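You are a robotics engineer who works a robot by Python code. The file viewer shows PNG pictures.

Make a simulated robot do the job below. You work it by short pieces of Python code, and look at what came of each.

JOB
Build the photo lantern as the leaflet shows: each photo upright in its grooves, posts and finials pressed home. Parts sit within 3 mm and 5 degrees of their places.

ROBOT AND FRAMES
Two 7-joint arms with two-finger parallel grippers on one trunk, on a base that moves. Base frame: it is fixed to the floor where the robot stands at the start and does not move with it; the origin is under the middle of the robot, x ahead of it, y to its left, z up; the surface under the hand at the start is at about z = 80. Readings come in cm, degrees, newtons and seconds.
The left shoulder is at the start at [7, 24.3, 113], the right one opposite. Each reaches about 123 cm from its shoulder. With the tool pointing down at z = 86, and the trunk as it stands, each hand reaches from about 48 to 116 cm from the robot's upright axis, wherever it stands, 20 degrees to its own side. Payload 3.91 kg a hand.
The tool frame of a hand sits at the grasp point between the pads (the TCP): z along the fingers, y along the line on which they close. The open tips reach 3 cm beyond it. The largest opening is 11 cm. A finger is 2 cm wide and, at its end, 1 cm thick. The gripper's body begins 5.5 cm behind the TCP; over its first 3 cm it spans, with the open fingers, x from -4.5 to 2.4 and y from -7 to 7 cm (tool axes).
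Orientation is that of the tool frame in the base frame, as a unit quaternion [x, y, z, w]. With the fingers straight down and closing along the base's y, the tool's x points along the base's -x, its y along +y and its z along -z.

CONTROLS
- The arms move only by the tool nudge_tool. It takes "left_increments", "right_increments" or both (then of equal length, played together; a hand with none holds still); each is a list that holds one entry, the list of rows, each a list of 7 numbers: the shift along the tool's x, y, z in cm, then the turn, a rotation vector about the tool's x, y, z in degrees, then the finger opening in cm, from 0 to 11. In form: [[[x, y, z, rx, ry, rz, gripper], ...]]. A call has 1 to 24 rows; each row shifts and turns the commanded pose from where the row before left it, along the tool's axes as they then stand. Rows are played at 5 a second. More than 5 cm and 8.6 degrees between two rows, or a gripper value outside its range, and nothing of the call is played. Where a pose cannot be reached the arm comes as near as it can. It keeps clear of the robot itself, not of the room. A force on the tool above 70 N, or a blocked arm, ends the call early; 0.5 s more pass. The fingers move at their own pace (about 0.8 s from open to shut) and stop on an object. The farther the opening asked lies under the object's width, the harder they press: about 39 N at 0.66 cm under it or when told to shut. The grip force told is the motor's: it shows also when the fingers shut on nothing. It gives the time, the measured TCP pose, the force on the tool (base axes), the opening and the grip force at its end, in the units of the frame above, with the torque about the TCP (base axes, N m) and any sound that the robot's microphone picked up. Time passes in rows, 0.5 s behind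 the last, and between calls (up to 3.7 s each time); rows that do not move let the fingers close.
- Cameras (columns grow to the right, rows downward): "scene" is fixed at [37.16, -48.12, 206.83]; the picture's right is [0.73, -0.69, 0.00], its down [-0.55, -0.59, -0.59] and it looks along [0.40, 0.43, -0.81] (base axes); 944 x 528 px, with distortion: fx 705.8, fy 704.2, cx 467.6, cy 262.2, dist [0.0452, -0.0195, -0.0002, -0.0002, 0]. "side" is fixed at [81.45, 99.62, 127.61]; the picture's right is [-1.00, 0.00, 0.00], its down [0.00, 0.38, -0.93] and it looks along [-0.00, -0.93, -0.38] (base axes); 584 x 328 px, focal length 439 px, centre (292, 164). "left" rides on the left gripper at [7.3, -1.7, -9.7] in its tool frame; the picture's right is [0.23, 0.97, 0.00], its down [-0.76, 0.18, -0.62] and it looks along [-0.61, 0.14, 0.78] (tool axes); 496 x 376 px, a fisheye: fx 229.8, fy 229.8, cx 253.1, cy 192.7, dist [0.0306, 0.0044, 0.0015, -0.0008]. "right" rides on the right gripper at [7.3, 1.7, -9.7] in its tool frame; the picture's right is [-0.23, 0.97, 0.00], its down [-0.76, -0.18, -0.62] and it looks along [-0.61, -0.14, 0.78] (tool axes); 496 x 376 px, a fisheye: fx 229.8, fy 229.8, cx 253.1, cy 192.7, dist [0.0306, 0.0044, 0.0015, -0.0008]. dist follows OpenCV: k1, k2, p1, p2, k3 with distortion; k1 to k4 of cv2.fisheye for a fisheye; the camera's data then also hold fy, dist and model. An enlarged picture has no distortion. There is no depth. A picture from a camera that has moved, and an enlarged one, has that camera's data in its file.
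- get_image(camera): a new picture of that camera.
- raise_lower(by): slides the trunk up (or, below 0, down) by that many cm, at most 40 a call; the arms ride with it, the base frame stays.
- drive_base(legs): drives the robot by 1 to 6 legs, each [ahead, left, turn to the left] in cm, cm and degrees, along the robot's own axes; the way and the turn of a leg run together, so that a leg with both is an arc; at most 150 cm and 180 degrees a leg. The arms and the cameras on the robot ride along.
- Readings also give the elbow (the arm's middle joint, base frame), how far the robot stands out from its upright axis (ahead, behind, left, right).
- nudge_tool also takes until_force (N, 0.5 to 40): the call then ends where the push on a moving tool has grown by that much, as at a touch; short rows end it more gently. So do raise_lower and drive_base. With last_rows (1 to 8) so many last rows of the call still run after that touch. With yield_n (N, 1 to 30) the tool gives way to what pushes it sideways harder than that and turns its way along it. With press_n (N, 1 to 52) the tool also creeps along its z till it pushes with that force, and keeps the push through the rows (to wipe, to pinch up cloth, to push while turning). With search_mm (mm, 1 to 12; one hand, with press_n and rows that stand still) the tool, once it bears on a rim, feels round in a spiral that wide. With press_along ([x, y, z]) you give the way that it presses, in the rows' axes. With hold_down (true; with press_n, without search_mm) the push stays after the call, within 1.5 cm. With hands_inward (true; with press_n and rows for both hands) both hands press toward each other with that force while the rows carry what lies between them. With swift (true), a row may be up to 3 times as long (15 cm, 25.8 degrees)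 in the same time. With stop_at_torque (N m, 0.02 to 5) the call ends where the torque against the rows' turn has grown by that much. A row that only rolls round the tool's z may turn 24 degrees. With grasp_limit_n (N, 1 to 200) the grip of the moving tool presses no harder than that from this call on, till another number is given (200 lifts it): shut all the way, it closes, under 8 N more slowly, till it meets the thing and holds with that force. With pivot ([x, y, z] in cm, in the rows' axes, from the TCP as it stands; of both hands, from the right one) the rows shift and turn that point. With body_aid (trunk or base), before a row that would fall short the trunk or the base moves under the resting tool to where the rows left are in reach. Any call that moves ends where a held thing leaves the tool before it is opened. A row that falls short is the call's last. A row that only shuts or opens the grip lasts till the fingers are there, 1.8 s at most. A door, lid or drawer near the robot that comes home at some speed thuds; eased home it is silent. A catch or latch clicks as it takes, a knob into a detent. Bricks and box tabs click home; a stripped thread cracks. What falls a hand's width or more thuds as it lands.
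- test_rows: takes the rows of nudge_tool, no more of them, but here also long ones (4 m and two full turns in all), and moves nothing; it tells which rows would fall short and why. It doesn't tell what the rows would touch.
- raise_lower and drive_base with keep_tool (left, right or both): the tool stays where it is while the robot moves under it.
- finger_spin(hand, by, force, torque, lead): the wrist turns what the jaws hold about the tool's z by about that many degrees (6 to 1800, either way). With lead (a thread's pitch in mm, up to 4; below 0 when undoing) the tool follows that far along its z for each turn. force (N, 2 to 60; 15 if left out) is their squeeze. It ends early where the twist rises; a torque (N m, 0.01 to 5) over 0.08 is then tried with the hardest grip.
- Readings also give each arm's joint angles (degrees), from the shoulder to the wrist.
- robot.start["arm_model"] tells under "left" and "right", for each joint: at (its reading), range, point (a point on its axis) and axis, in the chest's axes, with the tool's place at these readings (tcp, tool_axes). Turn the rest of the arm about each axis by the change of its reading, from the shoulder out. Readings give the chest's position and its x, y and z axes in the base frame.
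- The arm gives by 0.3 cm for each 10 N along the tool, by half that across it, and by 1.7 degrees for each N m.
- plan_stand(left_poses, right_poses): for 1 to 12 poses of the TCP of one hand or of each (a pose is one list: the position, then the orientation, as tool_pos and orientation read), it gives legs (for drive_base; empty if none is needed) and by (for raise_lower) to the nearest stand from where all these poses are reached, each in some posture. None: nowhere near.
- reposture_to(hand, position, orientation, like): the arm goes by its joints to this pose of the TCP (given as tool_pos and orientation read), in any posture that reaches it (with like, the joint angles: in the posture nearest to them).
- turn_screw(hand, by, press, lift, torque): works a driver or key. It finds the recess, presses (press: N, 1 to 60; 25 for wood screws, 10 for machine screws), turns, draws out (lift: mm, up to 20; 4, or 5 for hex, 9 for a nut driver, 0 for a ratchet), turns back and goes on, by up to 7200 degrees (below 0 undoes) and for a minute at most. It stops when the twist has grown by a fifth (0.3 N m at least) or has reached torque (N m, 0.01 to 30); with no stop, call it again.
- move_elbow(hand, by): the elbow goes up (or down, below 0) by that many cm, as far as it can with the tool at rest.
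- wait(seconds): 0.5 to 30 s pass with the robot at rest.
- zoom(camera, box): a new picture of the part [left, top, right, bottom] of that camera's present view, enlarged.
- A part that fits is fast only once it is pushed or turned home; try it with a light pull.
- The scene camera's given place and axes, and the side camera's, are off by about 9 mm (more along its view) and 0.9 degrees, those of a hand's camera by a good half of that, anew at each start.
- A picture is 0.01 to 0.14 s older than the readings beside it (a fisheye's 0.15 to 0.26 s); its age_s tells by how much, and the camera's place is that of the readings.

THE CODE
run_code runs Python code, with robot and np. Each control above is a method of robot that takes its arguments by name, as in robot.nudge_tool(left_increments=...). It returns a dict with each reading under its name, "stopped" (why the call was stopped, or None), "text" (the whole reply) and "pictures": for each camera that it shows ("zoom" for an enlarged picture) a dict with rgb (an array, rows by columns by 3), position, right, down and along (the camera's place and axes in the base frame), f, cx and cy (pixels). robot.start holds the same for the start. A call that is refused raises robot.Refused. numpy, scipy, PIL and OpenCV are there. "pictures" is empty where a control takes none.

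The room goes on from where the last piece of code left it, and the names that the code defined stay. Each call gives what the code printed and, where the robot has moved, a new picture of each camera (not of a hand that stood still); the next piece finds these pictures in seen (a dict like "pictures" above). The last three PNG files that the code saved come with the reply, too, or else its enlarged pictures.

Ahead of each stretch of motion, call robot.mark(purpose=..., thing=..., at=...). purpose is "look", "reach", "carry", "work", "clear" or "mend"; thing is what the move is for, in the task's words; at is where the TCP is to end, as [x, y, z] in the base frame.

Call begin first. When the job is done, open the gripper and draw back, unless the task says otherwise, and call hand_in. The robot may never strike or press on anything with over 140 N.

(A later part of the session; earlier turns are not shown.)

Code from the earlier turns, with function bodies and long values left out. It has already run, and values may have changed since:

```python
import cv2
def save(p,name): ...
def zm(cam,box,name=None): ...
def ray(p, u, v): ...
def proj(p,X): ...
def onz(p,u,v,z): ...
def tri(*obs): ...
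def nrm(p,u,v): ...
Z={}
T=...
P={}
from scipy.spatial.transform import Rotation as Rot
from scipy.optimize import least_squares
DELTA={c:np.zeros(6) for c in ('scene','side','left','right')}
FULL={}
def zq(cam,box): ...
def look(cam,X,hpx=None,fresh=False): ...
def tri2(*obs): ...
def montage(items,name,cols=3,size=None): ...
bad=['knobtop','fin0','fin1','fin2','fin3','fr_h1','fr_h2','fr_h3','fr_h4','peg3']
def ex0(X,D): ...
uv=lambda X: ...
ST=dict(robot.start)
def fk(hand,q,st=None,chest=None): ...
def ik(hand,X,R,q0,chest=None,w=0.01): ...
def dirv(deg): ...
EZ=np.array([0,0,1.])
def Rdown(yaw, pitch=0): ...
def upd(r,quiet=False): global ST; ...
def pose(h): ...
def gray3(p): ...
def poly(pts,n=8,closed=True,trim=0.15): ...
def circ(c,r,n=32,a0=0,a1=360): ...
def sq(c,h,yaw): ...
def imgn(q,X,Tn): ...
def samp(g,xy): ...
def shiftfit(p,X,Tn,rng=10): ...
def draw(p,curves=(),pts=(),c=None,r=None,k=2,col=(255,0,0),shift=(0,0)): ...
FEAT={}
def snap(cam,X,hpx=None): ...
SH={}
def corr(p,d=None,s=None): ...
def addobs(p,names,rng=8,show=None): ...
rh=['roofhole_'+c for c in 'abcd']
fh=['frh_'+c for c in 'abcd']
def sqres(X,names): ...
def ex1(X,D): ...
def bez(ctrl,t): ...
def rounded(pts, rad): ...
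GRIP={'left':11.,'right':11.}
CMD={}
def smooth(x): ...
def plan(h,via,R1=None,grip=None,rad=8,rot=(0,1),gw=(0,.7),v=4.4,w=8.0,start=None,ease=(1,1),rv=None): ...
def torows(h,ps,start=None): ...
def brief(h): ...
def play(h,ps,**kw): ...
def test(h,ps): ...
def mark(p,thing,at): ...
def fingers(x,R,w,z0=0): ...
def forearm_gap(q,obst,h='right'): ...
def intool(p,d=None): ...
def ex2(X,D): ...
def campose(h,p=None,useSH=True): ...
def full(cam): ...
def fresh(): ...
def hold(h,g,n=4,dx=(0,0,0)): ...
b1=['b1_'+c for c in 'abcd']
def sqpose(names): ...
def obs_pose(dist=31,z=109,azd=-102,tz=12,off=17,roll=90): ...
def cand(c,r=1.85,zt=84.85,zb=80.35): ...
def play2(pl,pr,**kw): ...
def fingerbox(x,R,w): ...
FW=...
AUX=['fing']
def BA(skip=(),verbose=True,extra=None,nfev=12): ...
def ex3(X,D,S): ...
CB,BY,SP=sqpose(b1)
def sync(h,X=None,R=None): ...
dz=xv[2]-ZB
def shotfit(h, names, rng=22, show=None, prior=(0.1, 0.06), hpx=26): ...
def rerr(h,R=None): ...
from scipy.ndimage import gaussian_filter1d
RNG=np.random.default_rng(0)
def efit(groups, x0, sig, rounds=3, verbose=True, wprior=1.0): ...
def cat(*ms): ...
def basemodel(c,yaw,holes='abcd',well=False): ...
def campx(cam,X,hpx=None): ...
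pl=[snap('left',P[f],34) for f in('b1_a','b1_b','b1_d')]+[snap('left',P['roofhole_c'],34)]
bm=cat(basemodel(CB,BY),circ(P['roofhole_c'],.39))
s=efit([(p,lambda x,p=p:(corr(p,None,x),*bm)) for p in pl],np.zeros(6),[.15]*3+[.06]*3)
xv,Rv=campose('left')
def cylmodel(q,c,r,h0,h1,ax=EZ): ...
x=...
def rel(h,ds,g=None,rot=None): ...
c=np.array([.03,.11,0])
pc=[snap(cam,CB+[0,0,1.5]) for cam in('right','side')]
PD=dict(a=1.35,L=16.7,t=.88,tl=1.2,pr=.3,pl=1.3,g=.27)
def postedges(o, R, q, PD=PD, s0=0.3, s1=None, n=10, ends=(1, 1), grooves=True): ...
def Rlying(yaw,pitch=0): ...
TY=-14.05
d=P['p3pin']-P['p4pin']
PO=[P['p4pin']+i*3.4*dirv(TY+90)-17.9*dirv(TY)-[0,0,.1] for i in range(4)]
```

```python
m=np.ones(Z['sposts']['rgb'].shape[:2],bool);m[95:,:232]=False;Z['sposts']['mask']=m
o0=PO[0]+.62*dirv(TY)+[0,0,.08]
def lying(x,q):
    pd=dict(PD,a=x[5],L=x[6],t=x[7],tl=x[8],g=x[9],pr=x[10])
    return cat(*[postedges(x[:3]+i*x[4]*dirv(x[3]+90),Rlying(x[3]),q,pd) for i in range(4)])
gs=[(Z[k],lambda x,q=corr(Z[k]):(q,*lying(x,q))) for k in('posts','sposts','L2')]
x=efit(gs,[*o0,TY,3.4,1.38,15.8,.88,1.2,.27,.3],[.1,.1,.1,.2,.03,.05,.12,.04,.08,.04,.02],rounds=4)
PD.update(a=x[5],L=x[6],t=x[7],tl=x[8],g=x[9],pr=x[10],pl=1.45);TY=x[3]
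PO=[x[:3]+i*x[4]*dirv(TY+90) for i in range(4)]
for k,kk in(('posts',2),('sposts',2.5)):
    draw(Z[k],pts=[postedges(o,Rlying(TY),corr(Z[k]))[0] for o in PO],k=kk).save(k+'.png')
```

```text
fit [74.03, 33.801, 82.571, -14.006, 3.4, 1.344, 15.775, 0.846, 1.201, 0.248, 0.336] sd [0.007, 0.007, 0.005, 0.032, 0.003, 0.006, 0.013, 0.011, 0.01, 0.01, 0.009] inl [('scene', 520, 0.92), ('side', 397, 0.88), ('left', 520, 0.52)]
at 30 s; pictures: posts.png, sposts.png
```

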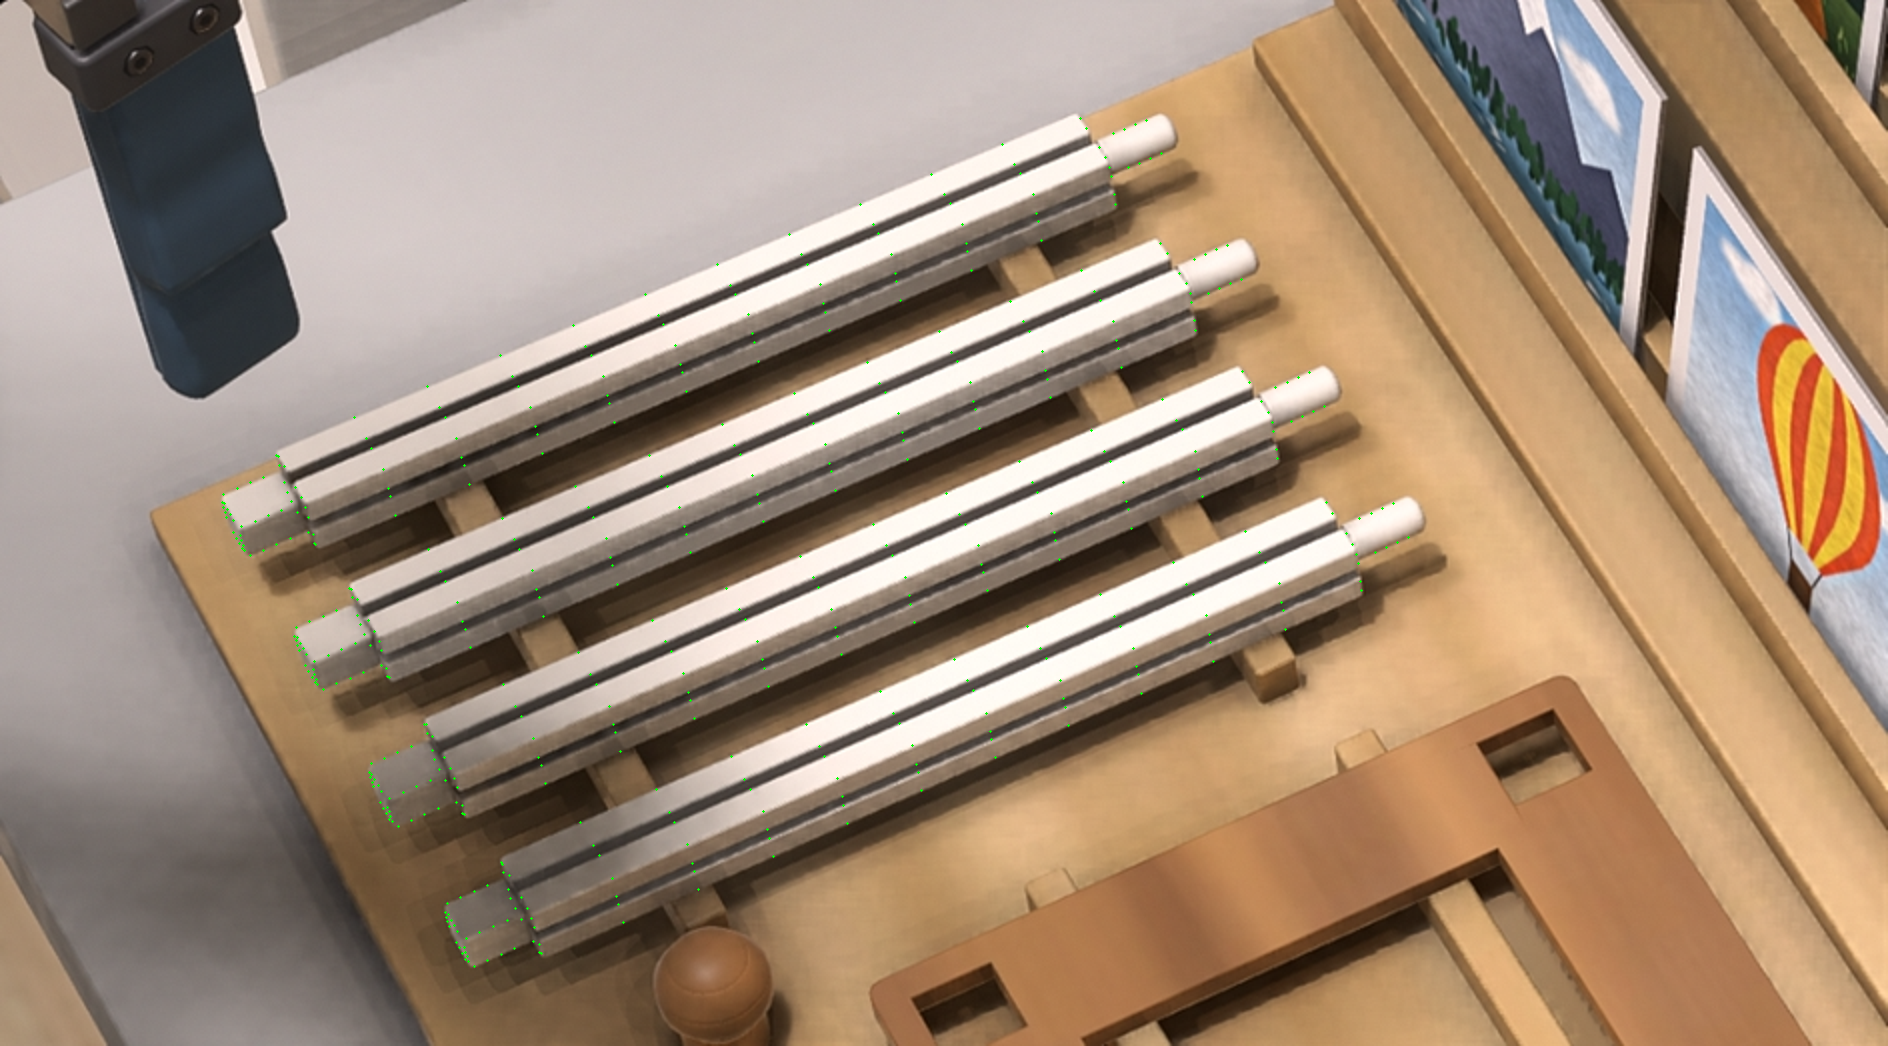

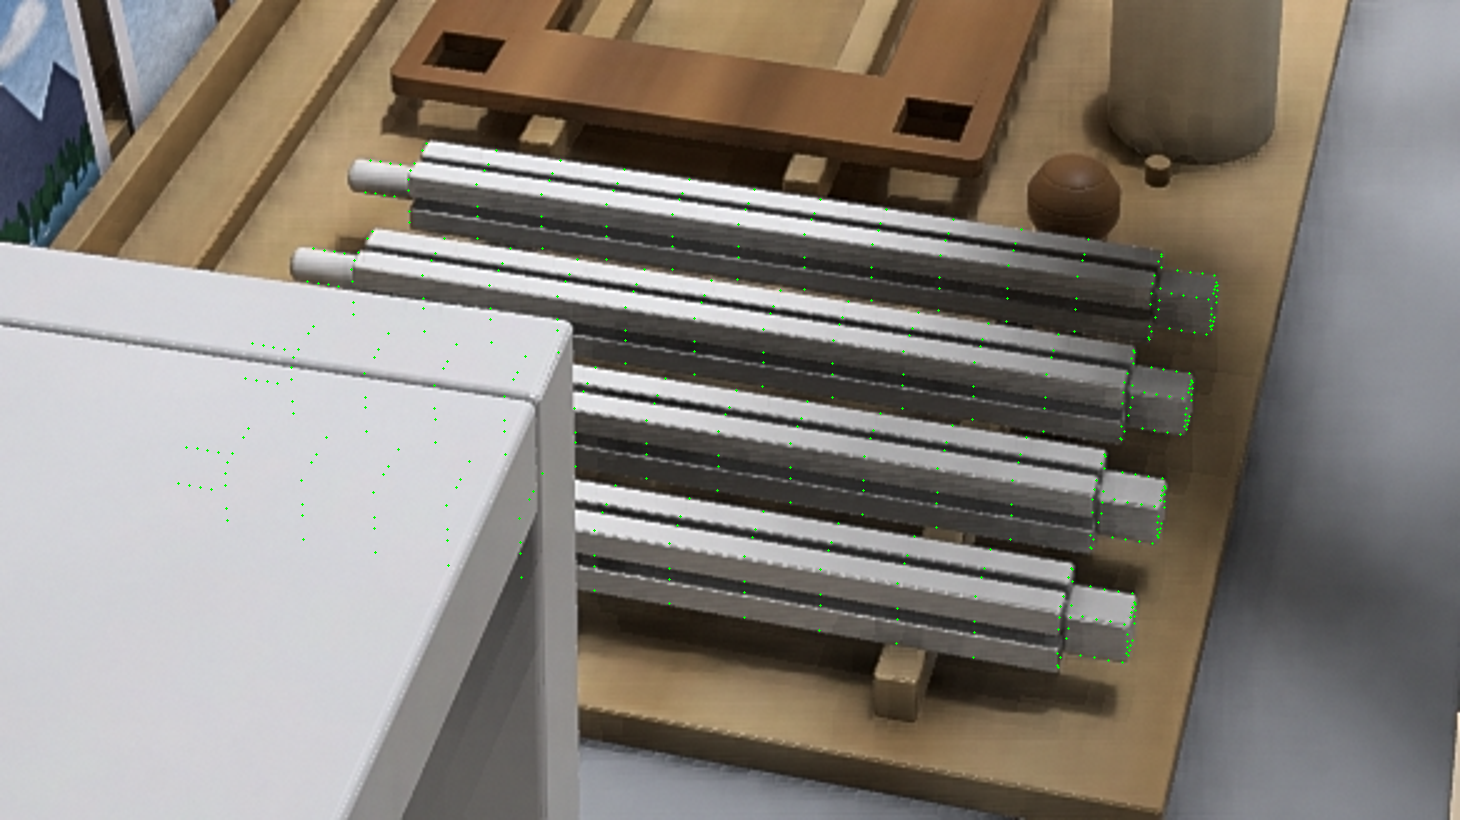

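```python
def play(h,ps,**kw):
    for i in range(0,len(ps),24):
        part=ps[i:i+24];r=upd(robot.nudge_tool(**{h+'_increments':[torows(h,part)]},**kw),True)
        GRIP[h]=part[-1][2];CMD[h]=(part[-1][0],part[-1][1])
        if r['stopped'] or 'press_n' in kw:
            fresh();brief(h);CMD[h]=((campose(h,useSH=False)[0]+pose(h)[0])/2,campose(h,useSH=False)[1]);return r
    fresh();brief(h);return r
def brief(h):
    x,R=pose(h);s='%s t=%.1f pos %s F %s T %s w %.2f gf %.1f q %s'%(h,ST['clock'],x,np.array(ST[h+'_wrist_force']),np.array(ST[h+'_ft_torque']),ST[h+'_grip_width'],ST[h+'_finger_force'],np.round(ST[h+'_joint angles']))
    if FULL[h].get('shot')==(h,ST['clock']): s+=' err %s %s'%((campose(h,useSH=False)[0]+x)/2-CMD[h][0],rerr(h))
    print(s)
    std=('clock','left_','right_','trunk travel','robot x','stands out','chest ','left joints allow','right joints allow')
    ex=[l for l in ST['text'].split('\n') if not l.startswith(std)]
    if ex: print('  >>',ex)
CMD['left']=((campose('left',useSH=False)[0]+pose('left')[0])/2,campose('left',useSH=False)[1])
AL=25;GS=9.0;GZ=2.0
RP=Rdown(TY,-AL)
def postgrip(i): return PO[i]+GS*dirv(TY)-GZ*RP[:,2]
x,R=CMD['left'];pre=postgrip(0)+[0,0,3.2]
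mark('clear','candle',x+[0,0,8])
play('left',rel('left',[[0,0,0],[0,0,.3]],5.6),grasp_limit_n=200)
ps=plan('left',[x+[0,0,11],pre+[0,0,9],pre],RP,2.1,rad=8,rot=(.12,.9),gw=(.25,.8))
test('left',ps)
mark('reach','post',postgrip(0))
play('left',ps)
```

```text
left t=31.0 pos [ 78.25 -14.73  86.42] F [-0.1 -0.1  0.7] T [-0.05  0.03 -0.02] w 5.54 gf 0.0 q [ 64.  15. -86.  99.  64. -90.  71.] err [-0.07  0.15 -0.12] [0.04 0.1  0.09]
16 rows every row is in reach
left t=34.6 pos [83.44 31.53 87.64] F [ 0.  -0.9  0.2] T [-0.02 -0.01 -0.03] w 2.15 gf 0.0 q [  67.   50.  -85.   97.   87. -100.   34.] err [-0.05  0.02 -0.03] [-0.31 -0.03  0.08]
at 35 s; pictures: scene, left, side
```

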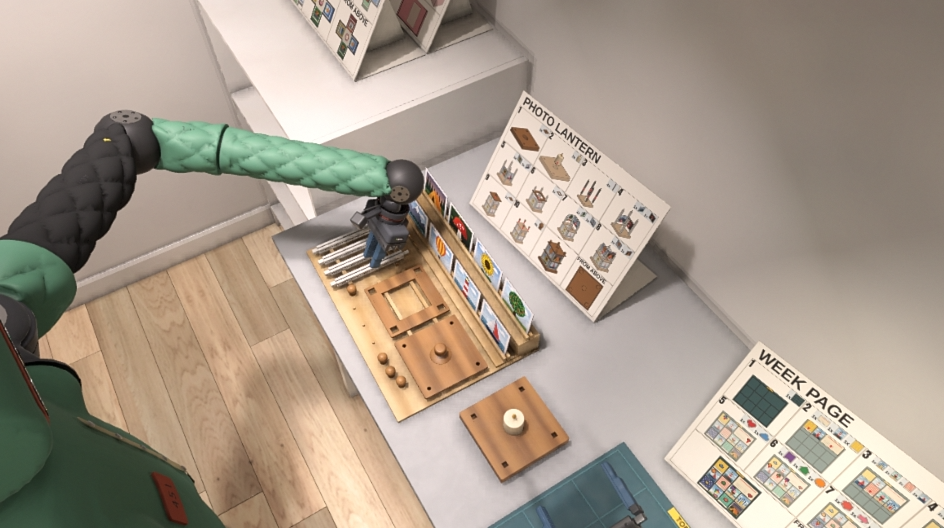

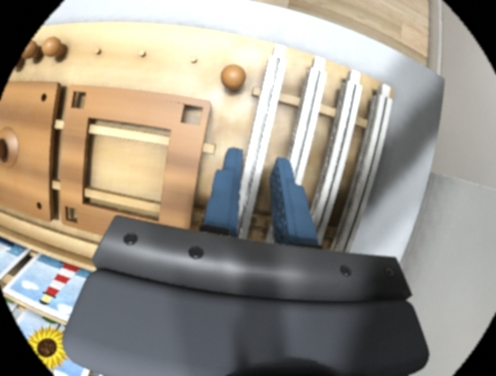

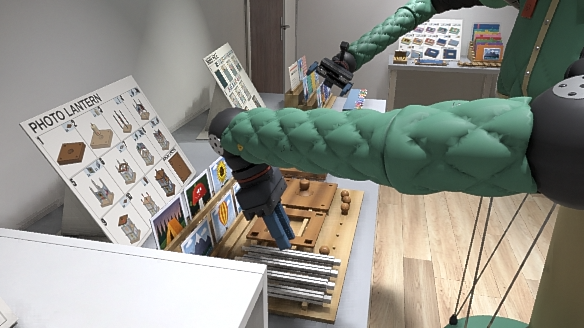

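```python
def fingermask(p,w,margin=.25,extra=()):
    # pixels hidden by this hand's own fingers and body
    q=intool(p);h,wd=p['rgb'].shape[:2];m=np.ones((h,wd),np.uint8)
    boxes=[]
    for s in(-1,1):
        boxes.append([(a,s*b,c) for a in(-1-margin,1+margin) for b in(w/2-margin*.4,w/2+1.15+margin) for c in(-4,3+margin)])
        boxes.append([(a,s*b,c) for a in(-1.1-margin,1.1+margin) for b in(w/2-margin*.4,w/2+1.6+margin) for c in(-5.5,.7+margin)])
    boxes.append([(a,b,c) for a in(0,2.5) for b in(-4.5,4.5) for c in(-5.3,-7)])
    for B in boxes+list(extra):
        a=proj(q,np.array(B,float));cv2.fillConvexPoly(m,cv2.convexHull(np.clip(a,-2e4,2e4).astype(np.int32)),0)
    p['mask']=m>0;return p
def framemodel(c,yaw,inner=3.97,outer=6.75):
    return cat(*[poly(sq(h,.8,yaw),4) for h in sq(c,SP/2,yaw)],poly(sq(c,inner,yaw),10))
FR,FRY,_=sqpose(fh);print(FR,FRY,np.linalg.norm(P['fr_i1']-P['fr_i3'])/2**.5/2)
def handfit(models,targets,h='left',hpx=36,show=None,sig=(.18,.07)):
    key=(h,ST['clock']);SH.pop(key,None)
    pl=[fingermask(snap(h,X,hpx),ST[h+'_grip_width']) for X in targets]
    ms=[models(corr(p)) for p in pl]
    s=efit([(p,lambda x,p=p,m=m:(corr(p,None,x),*m)) for p,m in zip(pl,ms)],np.zeros(6),np.repeat(sig,3));SH[key]=s
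    if show: montage([draw(p,pts=[m[0]],k=1) for p,m in zip(pl,ms)],show,min(4,len(pl)))
    return campose(h)
def traymodel(i):
    return lambda q:cat(*[postedges(o,Rlying(TY),q,n=16) for o in PO[i:i+2]],framemodel(FR,FRY))
xv,Rv=handfit(traymodel(0),[PO[0]+1.7*dirv(TY+90),PO[0]+6*dirv(TY),P['frh_d'],P['frh_a']],show='a.png')
print(xv-CMD['left'][0],rerr('left'))
```

```text
[82.28 20.3  82.35] -13.996543571364775 3.948315007064276
fit [-0.193, 0.004, 0.6, 0.03, 0.019, -0.002] sd [0.024, 0.021, 0.016, 0.055, 0.068, 0.038] inl [('left', 88, 0.66), ('left', 66, 0.44), ('left', 19, 0.32), ('left', 21, 0.33)]
[-0.16 -0.06  0.48] [-0.28 -0.01  0.08]
at 35 s; pictures: a.png
```

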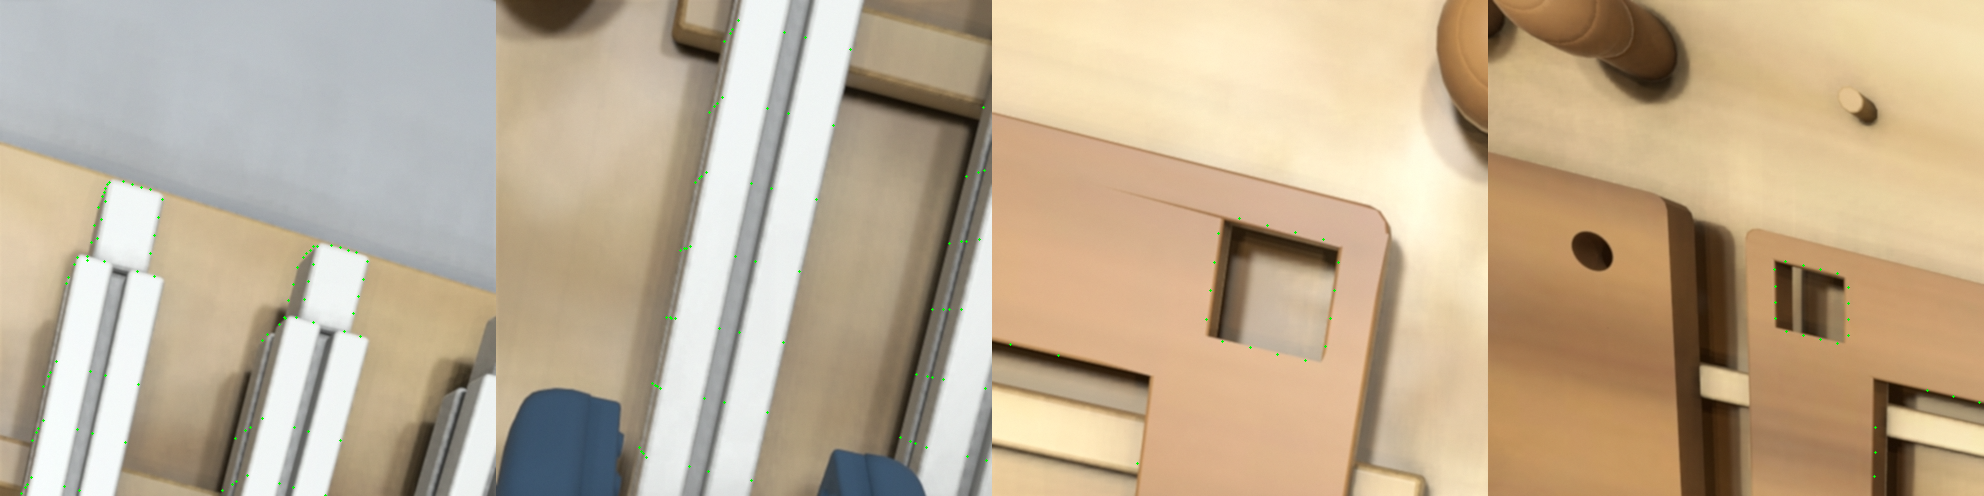

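```python
def fingerbox(x,R,w,tz=2.93):
    out=[]
    for s in(-1,1):
        out.append(np.array([x+R@[a,s*(w/2+.08),b] for a,b in((-.97,-1),(-.97,tz),(.97,tz),(.97,-1))]))
        out.append(np.array([x+R@[a,s*(w/2+1),b] for a,b in((-.97,1),(-.97,tz-.1),(.97,tz-.1),(.97,1))]))
    return out
xr_,Rr_=campose('left',useSH=False);xr_=(xr_+pose('left')[0])/2
c0=xv+Rv@[0,0,2];ims=[]
pp=[snap('scene',c0),snap('side',c0),snap('right',c0,16)]
for X in(xv,xr_):
    for p,r in zip(pp,(100,70,110)): ims.append(draw(p,fingerbox(X,Rv,2.15),c=c0,r=r,k=300/r))
montage(ims,'a.png',3)
```

```text
at 35 s; pictures: a.png
```

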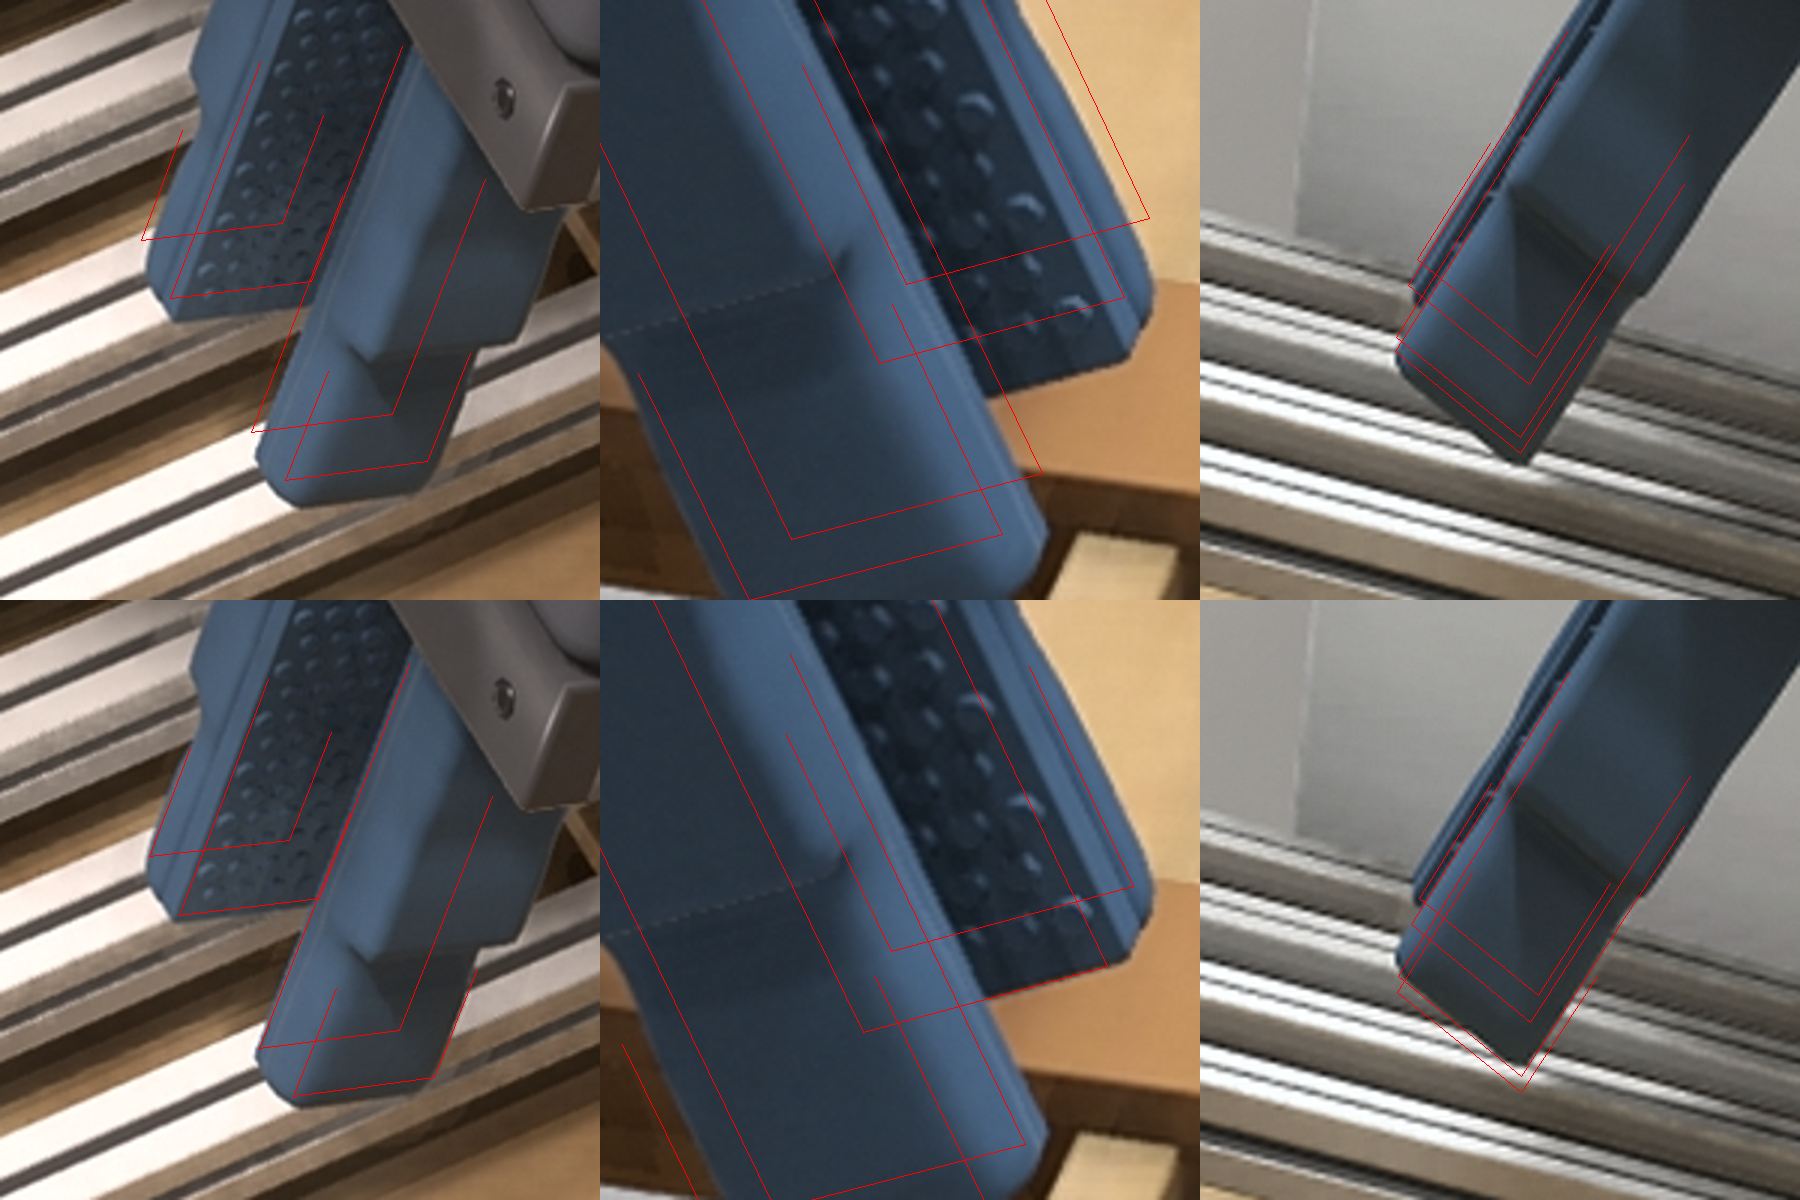

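```python
key=('left',ST['clock']);s_fit=SH.pop(key)
show=[]
for f in('roofhole_a','roofhole_b'):
    p=snap('left',P[f],24);X,Tn=FEAT[f](P[f]);d,qual=shiftfit(p,X,Tn,45);T[f].append((p,*(proj(corr(p),P[f])[0]+d)))
    print(f,p['f'],d,qual,proj(corr(p,None,s_fit),P[f])[0]-proj(corr(p),P[f])[0]);show.append(draw(p,pts=[X],k=1))
for f in('frh_a','frh_d','frh_b'):
    p=snap('left',P[f],24);X,Tn=FEAT[f](P[f]);d,qual=shiftfit(p,X,Tn,45)
    print(f,p['f'],d,qual,proj(corr(p,None,s_fit),P[f])[0]-proj(corr(p),P[f])[0]);show.append(draw(p,pts=[X],k=1))
for i in(0,3):
    p=snap('left',PO[i],24);show.append(draw(p,pts=[postedges(PO[i],Rlying(TY),corr(p))[0]],k=1))
p=snap('left',P['peg2'],24);show.append(draw(p,pts=[circ(P['peg2'],.22,16)[0]],k=1))
montage(show,'a.png',4)
print(FULL['left']['position'],pose('left')[0],campose('left')[0])
```

```text
roofhole_a 703.4 [34.38 19.38] 6.7295065 [37.34 20.71]
roofhole_b 903.9 [35.    0.75] 5.912958 [39.05  0.05]
frh_a 995.2 [38.25 19.  ] 2.215265 [36.36 24.59]
frh_d 1850.3 [32.5  42.62] 2.545386 [12.76 30.11]
frh_b 1182.0 [36.25 -2.62] 2.1073613 [36.76 -1.67]
[80.76 30.37 99.34] [83.44 31.53 87.64] [83.62 31.35 87.46]
at 35 s; pictures: a.png
```

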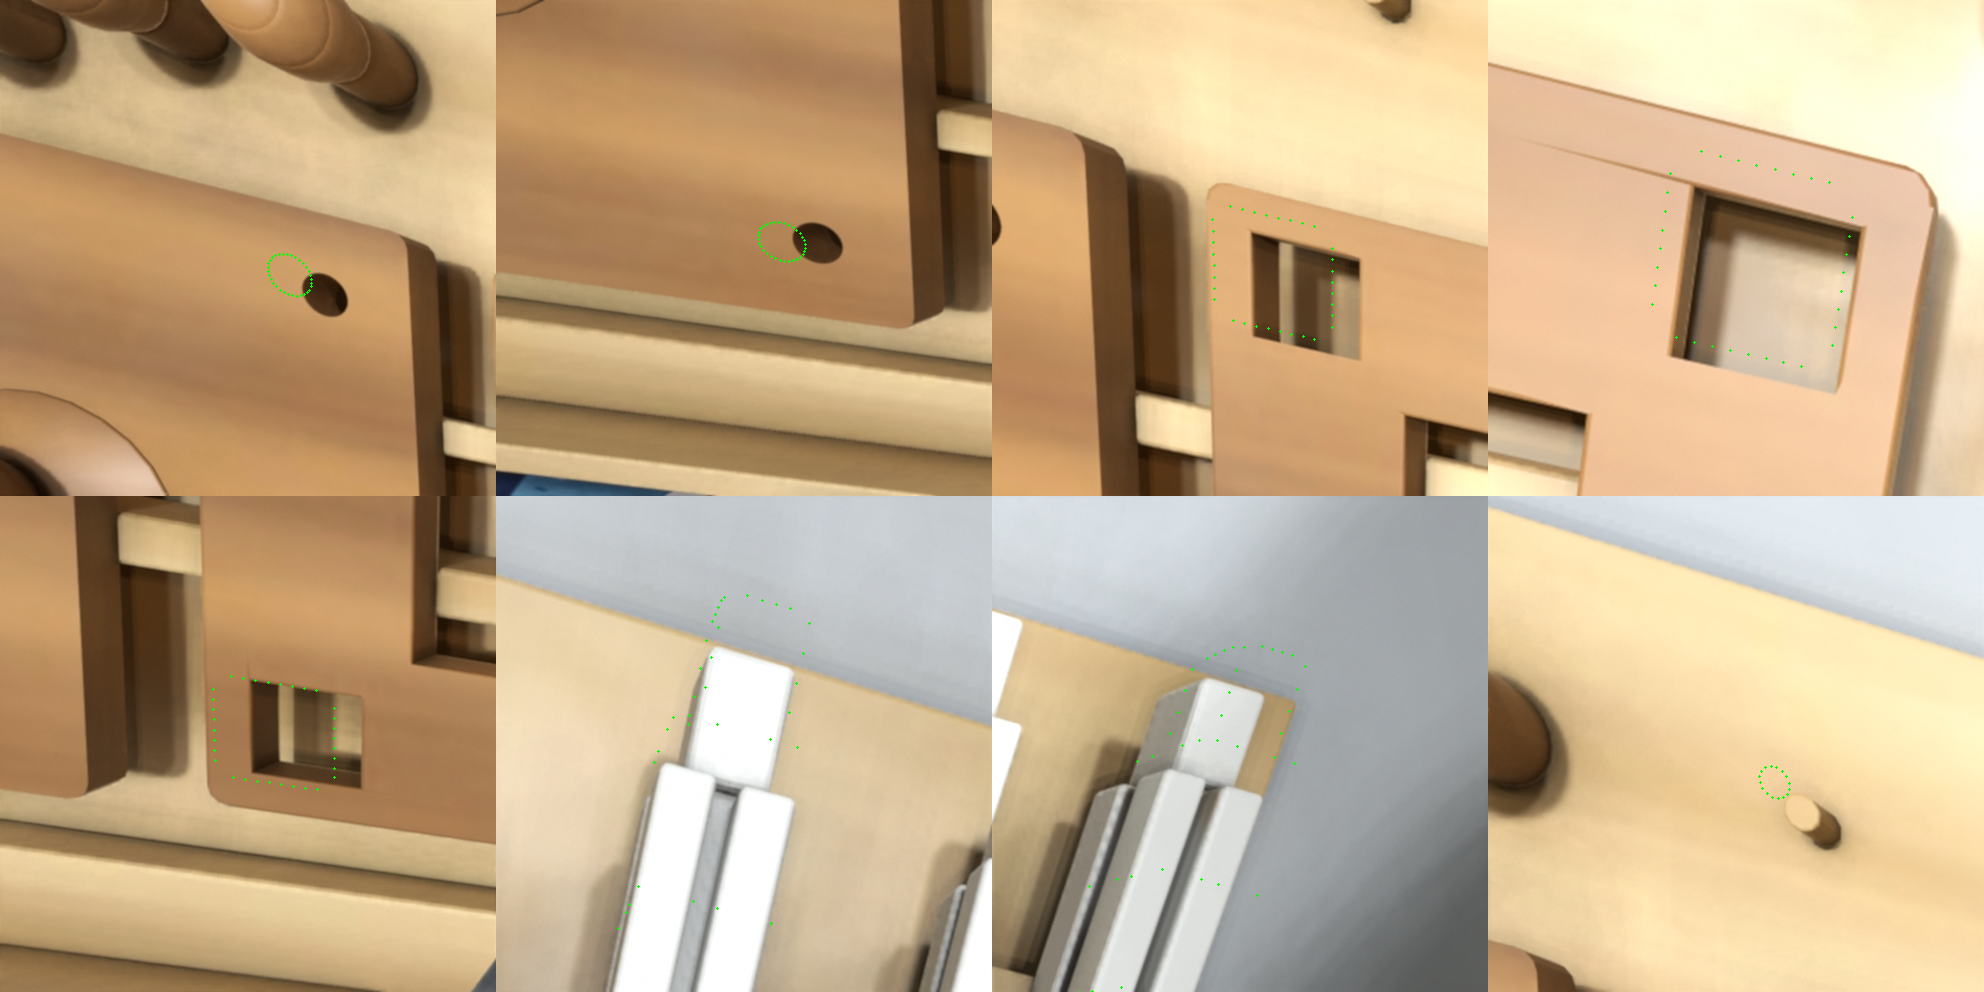

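```python
for f in('roofhole_a','roofhole_b'): T[f].pop()
g=robot.get_image(camera='left');print(g.get('clock'),g['text'],g['pictures']['left']['age_s'])
upd(robot.wait(seconds=0.5),True);fresh();brief('left')
print(FULL['left']['position'])
xv,Rv=handfit(traymodel(0),[PO[0]+1.7*dirv(TY+90),PO[0]+6*dirv(TY),P['frh_d'],P['frh_a']],show='a.png')
print(xv-CMD['left'][0],rerr('left'))
```

```text
None taken 0.234
left t=35.1 pos [83.45 31.54 87.65] F [1.1 0.4 0. ] T [0.03 0.03 0.  ] w 2.15 gf 0.0 q [  67.   50.  -85.   97.   87. -100.   34.] err [-0.04  0.03 -0.02] [-0.29 -0.09  0.08]
[80.76 30.37 99.35]
fit [-0.241, 0.072, 0.216, -0.004, 0.008, 0.074] sd [0.023, 0.02, 0.018, 0.057, 0.068, 0.036] inl [('left', 88, 0.74), ('left', 61, 0.54), ('left', 18, 0.28), ('left', 22, 0.32)]
[-0.2   0.01  0.11] [-0.29 -0.08  0.16]
at 35 s; pictures: scene, side, a.png
```

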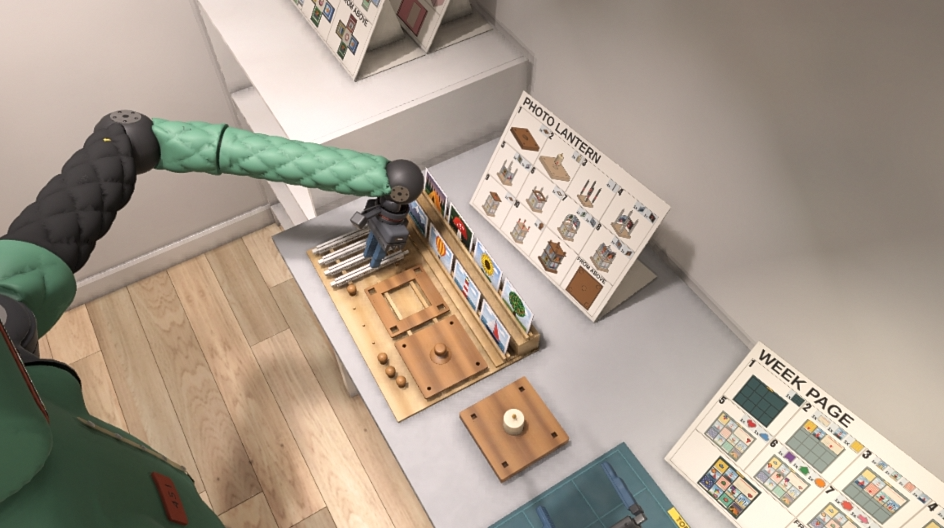

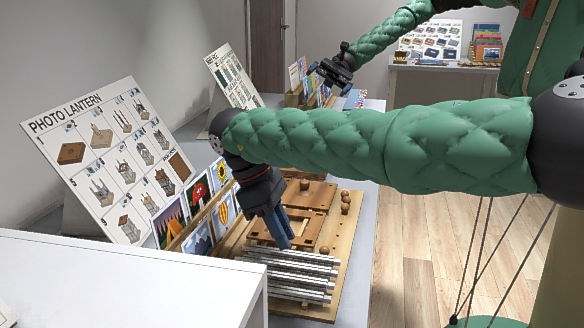

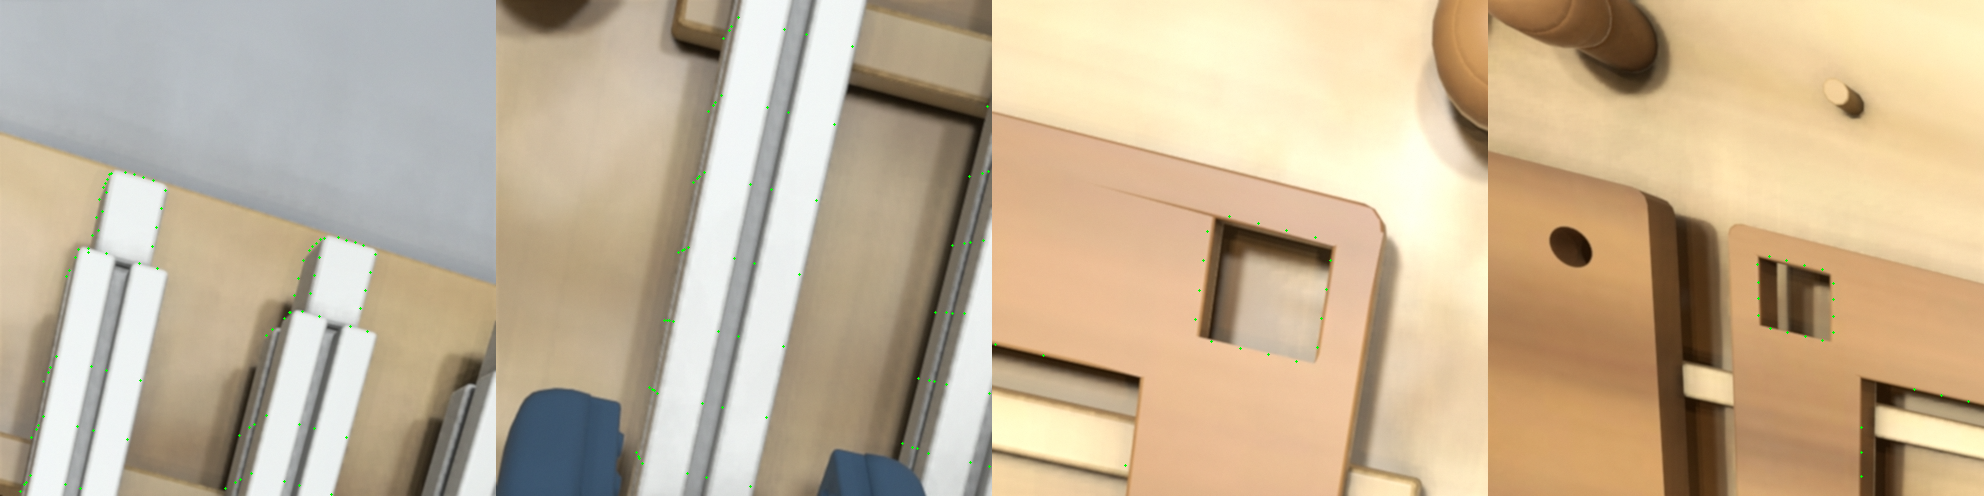

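```python
import inspect
for n in 'abcd': FEAT['frh_'+n]=lambda X:poly(sq(X,0.78,FRY))
show=[]
for f in('roofhole_a','roofhole_b','roofhole_c','frh_a','frh_b','frh_d'): addobs(snap('left',P[f],28),[f],8,show)
for n in b1: addobs(snap('right',P[n],26),[n],12,show)
addobs(snap('right',P['roofhole_b']*.5+P['roofhole_c']*.5,32),rh,10,show)
addobs(snap('scene',CB),b1,6,show)
montage(show,'a.png',10)
LOOSE={('right',5.6),('left',23.2),('right',23.2),('left',18.8),('right',18.8)}
def BA(skip=(),verbose=True,extra=None,nfev=12):
    names=[k for k in T if k not in skip and len(T[k])>0]
    pics={};
    for n,k in enumerate(names):
        for p,u,v in T[k]: pics.setdefault(id(p),(p,[],[],[]));e=pics[id(p)];e[1].append(n);e[2].append((u,v));e[3].append(max(0.5,0.012*p['f']/np.linalg.norm(P[k]-p['position'])) if k in FEAT else 1.3)
    names+=AUX
    X0=np.array([P[k] for k in names]);cams=list(DELTA)
    shots=sorted({p['shot'] for p,_,_,_ in pics.values() if p['cam'] in('left','right')})
    sig={'scene':[.45,.45,.7,.55,.55,.55],'side':[.45,.45,.7,.55,.55,.55],'left':[.3,.3,.45,.3,.3,.3],'right':[.3,.3,.45,.3,.3,.3]}
    ns=6*len(shots)
    def res(x):
        D={c:x[6*i:6*i+6] for i,c in enumerate(cams)};S={s:x[24+6*i:30+6*i] for i,s in enumerate(shots)}
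        X=x[24+ns:].reshape(-1,3);r=[]
        for p,idx,o,sg in pics.values():
            e=((proj(corr(p,D[p['cam']],S.get(p['shot'],np.zeros(6))),X[idx])-o)/np.array(sg)[:,None]).ravel()
            r.append(np.sign(e)*np.sqrt(2*2.25*(np.sqrt(1+e*e/2.25)-1)))
        for c in cams: r.append(D[c]/sig[c])
        for s in shots: r.append(S[s]/([.15,.15,.35,.15,.15,.15] if s in LOOSE else [.1,.1,.1,.05,.05,.05]))
        r.append(((X-X0)/5).ravel())
        if extra: r.append(extra(dict(zip(names,X)),D,S))
        return np.concatenate(r)
    s=least_squares(res,np.r_[np.concatenate([DELTA[c] for c in cams]),np.concatenate([SH.get(s,np.zeros(6)) for s in shots]),X0.ravel()],max_nfev=nfev)
    for i,c in enumerate(cams): DELTA[c]=s.x[6*i:6*i+6]
    C=np.linalg.inv(s.jac.T@s.jac);sd_=np.sqrt(np.diag(C))
    for i,c in enumerate(cams): print(c,DELTA[c],sd_[6*i:6*i+6])
    for i,c in enumerate(shots):
        SH[c]=s.x[24+6*i:30+6*i]
        if verbose: print(c,SH[c])
    for n,k in enumerate(names):
        P[k]=s.x[24+ns+3*n:27+ns+3*n]
        if verbose and (k in FEAT or k in AUX): print(k,P[k],[round(float(np.linalg.norm(proj(corr(p),P[k])[0]-[u,v])),1) for p,u,v in T.get(k,[])])
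FW=[(p,u,v,dict(hp,shot=('right',ST['clock']),position=FULL['right']['position'],_R=corr(FULL['right'],np.zeros(6),np.zeros(6))['_R']),sx,sy,w) for p,u,v,hp,sx,sy,w in FW]
BA(bad,extra=ex3)
CB,BY,SP=sqpose(b1);U=dirv(BY);V=dirv(BY+90);FR,FRY,_=sqpose(fh);print(CB,BY,SP,FR,FRY)
gs=[(Z[k],lambda x,q=corr(Z[k]):(q,*lying(x,q))) for k in('posts','sposts')]
x=efit(gs,[*PO[0],TY,3.4,PD['a'],PD['L'],PD['t'],PD['tl'],PD['g'],PD['pr']],[.1,.1,.1,.1,.02,.02,.05,.02,.03,.02,.02])
PD.update(a=x[5],L=x[6],t=x[7],tl=x[8],g=x[9],pr=x[10]);TY=x[3];PO=[x[:3]+i*x[4]*dirv(TY+90) for i in range(4)]
```

```text
scene [-0.37  0.92 -0.69  0.13 -0.28  0.35] [0.15 0.18 0.17 0.07 0.06 0.05]
side [-0.35 -0.28  0.21 -0.09  0.   -0.64] [0.11 0.12 0.15 0.05 0.05 0.07]
left [-0.29 -0.22 -1.01 -0.16 -0.07 -0.39] [0.02 0.05 0.07 0.07 0.07 0.05]
right [-0.32  0.57 -0.13 -0.12  0.22 -0.5 ] [0.01 0.05 0.07 0.06 0.04 0.05]
('left', 0.0) [-0.01  0.05  0.05  0.01  0.   -0.  ]
('left', 2.0) [ 0.09  0.02  0.   -0.   -0.02 -0.01]
('left', 18.8) [-0.11 -0.    0.05  0.06  0.07  0.04]
('left', 23.2) [ 0.01 -0.13 -0.04  0.01 -0.01 -0.02]
('left', 35.1) [-0.19  0.02  0.09 -0.01  0.02  0.03]
('right', 0.0) [ 0.1   0.06  0.05 -0.01 -0.01 -0.03]
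('right', 2.0) [ 0.16  0.12 -0.18  0.04  0.01 -0.02]
('right', 5.6) [ 0.04  0.   -0.07 -0.01 -0.02  0.03]
('right', 18.8) [-0.05 -0.04 -0.07  0.08  0.01  0.01]
('right', 23.2) [ 0.01 -0.15 -0.07 -0.03 -0.04 -0.01]
('right', 35.1) [-0.07 -0.09  0.01 -0.03 -0.02  0.  ]
roofhole_a [74.68 12.05 82.38] [0.2, 0.2, 0.3, 0.2, 0.3, 0.2, 0.1, 0.2, 0.1, 0.1, 0.2, 0.1]
roofhole_b [85.21  9.42 82.38] [0.2, 0.4, 0.2, 0.1, 0.3, 0.3, 0.2, 0.2, 0.3, 0.1, 0.2, 0.3]
roofhole_c [72.05  1.53 82.39] [0.2, 0.2, 0.0, 0.2, 0.2, 0.3, 0.2, 0.2, 0.0, 0.1, 0.3]
roofhole_d [82.58 -1.1  82.39] [0.1, 0.4, 0.1, 0.3, 0.2, 0.3, 0.3, 0.2, 0.2, 0.3]
frh_a [75.75 16.36 82.24] [0.3, 0.1, 0.5, 0.1]
frh_b [86.27 13.72 82.25] [0.1, 0.5, 0.8, 0.1, 0.4]
frh_c [88.91 24.25 82.25] [0.2, 0.3, 0.2]
frh_d [78.39 26.89 82.24] [0.4, 0.3, 0.1, 0.9]
b0_a [109.91 -28.28  82.26] [0.0, 0.2, 0.2]
b0_b [120.51 -30.58  82.26] [0.1, 0.1, 0.2]
b0_c [122.81 -19.97  82.26] [0.1, 0.1]
b0_d [112.2  -17.68  82.26] [0.2, 0.3, 0.1, 0.1]
b1_a [ 72.05 -19.13  82.22] [0.2, 0.3, 0.1, 0.1, 0.1, 0.2, 0.0]
b1_b [ 82.66 -21.44  82.22] [0.6, 0.3, 0.2, 0.1, 0.1, 0.2]
b1_c [ 84.98 -10.84  82.21] [1.1, 0.3, 0.1, 0.1, 0.2, 0.1, 0.1]
b1_d [74.38 -8.53 82.21] [0.9, 0.3, 0.3, 0.1, 0.1, 0.3, 0.2]
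fing [0.97 0.07 2.95] []
[ 78.52 -14.99  82.21] -12.324179442104253 10.853055671245663 [82.33 20.31 82.25] -14.08210277122891
fit [74.086, 33.817, 82.462, -14.013, 3.398, 1.348, 15.78, 0.844, 1.204, 0.246, 0.347] sd [0.007, 0.008, 0.005, 0.033, 0.003, 0.006, 0.013, 0.01, 0.01, 0.009, 0.009] inl [('scene', 520, 0.91), ('side', 397, 0.89)]
at 35 s; pictures: a.png
```

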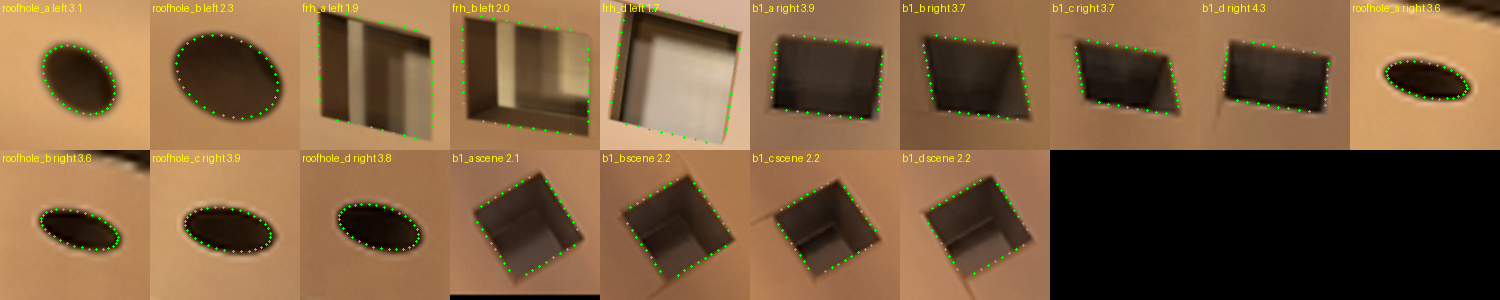

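```python
RC=corr(FULL['right']);RC=(RC['position'].copy(),np.array([RC['right'],RC['down'],RC['along']]).T)
def setright():
    p=FULL['right'];q=corr(p,None,np.zeros(6));R=np.array([q['right'],q['down'],q['along']]).T
    SH[p['shot']]=np.r_[RC[0]-q['position'],np.degrees(Rot.from_matrix(RC[1]@R.T).as_rotvec())]
def fresh():
    for c in DELTA: full(c)
    if FULL['right']['shot'] not in SH: setright()
def settle(ps,n=2): return ps+[ps[-1]]*n
RP=Rdown(TY,-AL)
def grab_post(i):
    g=postgrip(i);mark('reach','post',g)
    ps=plan('left',[g+[0,0,2.0],g],RP,rad=1,v=1.8,rot=(0,.4))
    ps+=[(g,RP,2.1)]+[(g,RP,0.5)]*3
    play('left',ps)
sync('left');grab_post(0)
```

```text
left t=37.1 pos [83.49 31.69 84.3 ] F [-0.4 -0.3  0.3] T [ 0.01  0.02 -0.01] w 1.32 gf 31.7 q [ 65.  49. -85.  95.  86. -98.  32.] err [-0.06  0.21 -0.02] [-0.21  0.17  0.16]
at 37 s; pictures: scene, left, side
```

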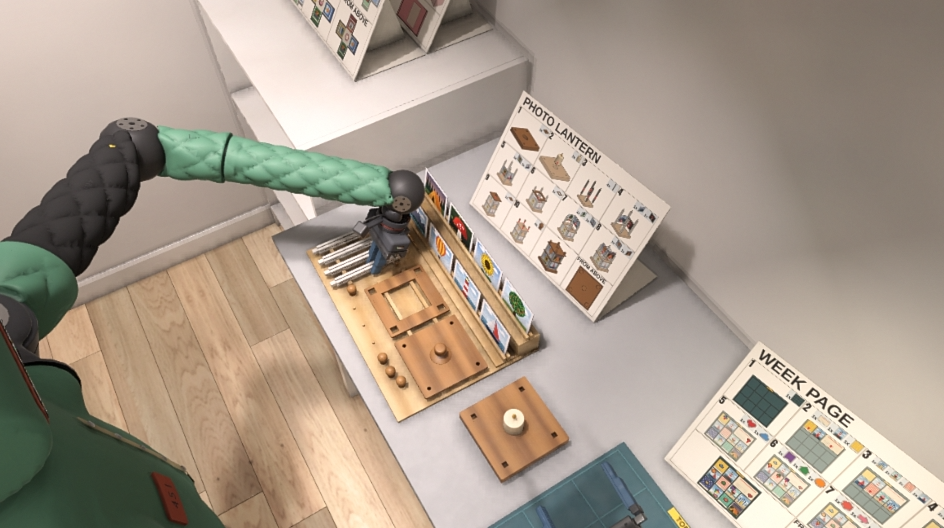

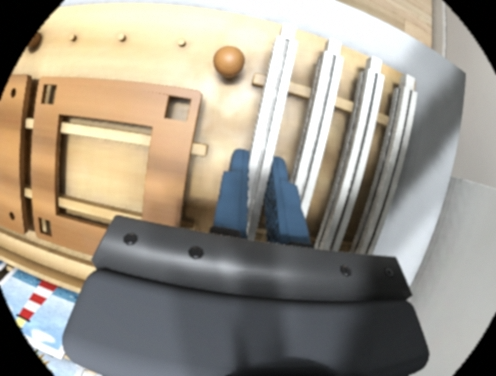

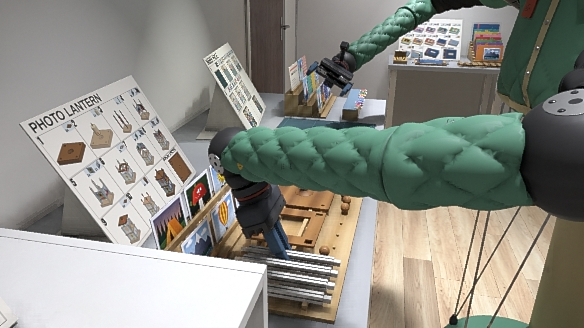

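```python
HOLE=dict(zip('abcd',sq(CB,SP/2,BY)))
RQ=Rdown(BY,90-AL)
def carry_post(n):
    x,R=CMD['left'];t=HOLE[n]+[0,0,GS+1.2+.55]-GZ*RQ[:,2]
    ps=plan('left',[x+[0,0,15]-3*V,t+[0,0,9]+4*V,t+[0,0,3],t],RQ,rad=[10,6,2],rot=(.07,.78))
    ten=np.array([X+Rn@RP.T@(PO[0]-1.2*dirv(TY)-postgrip(0)) for X,Rn,_ in ps]);print(np.c_[ten@U,ten@V,ten[:,2]].round(1).tolist())
    mark('carry','post',t-[0,0,1.75]);return settle(ps)
ps=carry_post('b');test('left',ps)
play('left',ps)
```

```text
[[64.0, 48.5, 84.3], [64.0, 47.7, 88.2], [64.4, 46.2, 91.0], [65.2, 43.5, 92.9], [66.5, 40.1, 93.5], [68.0, 36.7, 93.0], [69.6, 33.4, 92.2], [71.3, 30.1, 91.5], [73.2, 26.9, 90.9], [75.2, 23.6, 90.6], [77.3, 20.1, 90.4], [79.5, 16.4, 90.4], [81.6, 12.2, 90.7], [83.5, 8.1, 91.1], [84.7, 4.0, 91.3], [85.3, 0.0, 90.1], [85.3, -2.5, 86.8], [85.3, -3.3, 83.9], [85.3, -3.3, 82.8]]
21 rows every row is in reach
left t=41.5 pos [ 80.92 -20.76  93.66] F [-0.3 -0.1 -0.8] T [ 0.   -0.02  0.01] w 1.32 gf 31.6 q [ 60.  14. -93. 110.  -6. -86.  87.] err [ 0.02  0.26 -0.16] [ 0.22  0.2  -0.31]
at 42 s; pictures: scene, left, side
```

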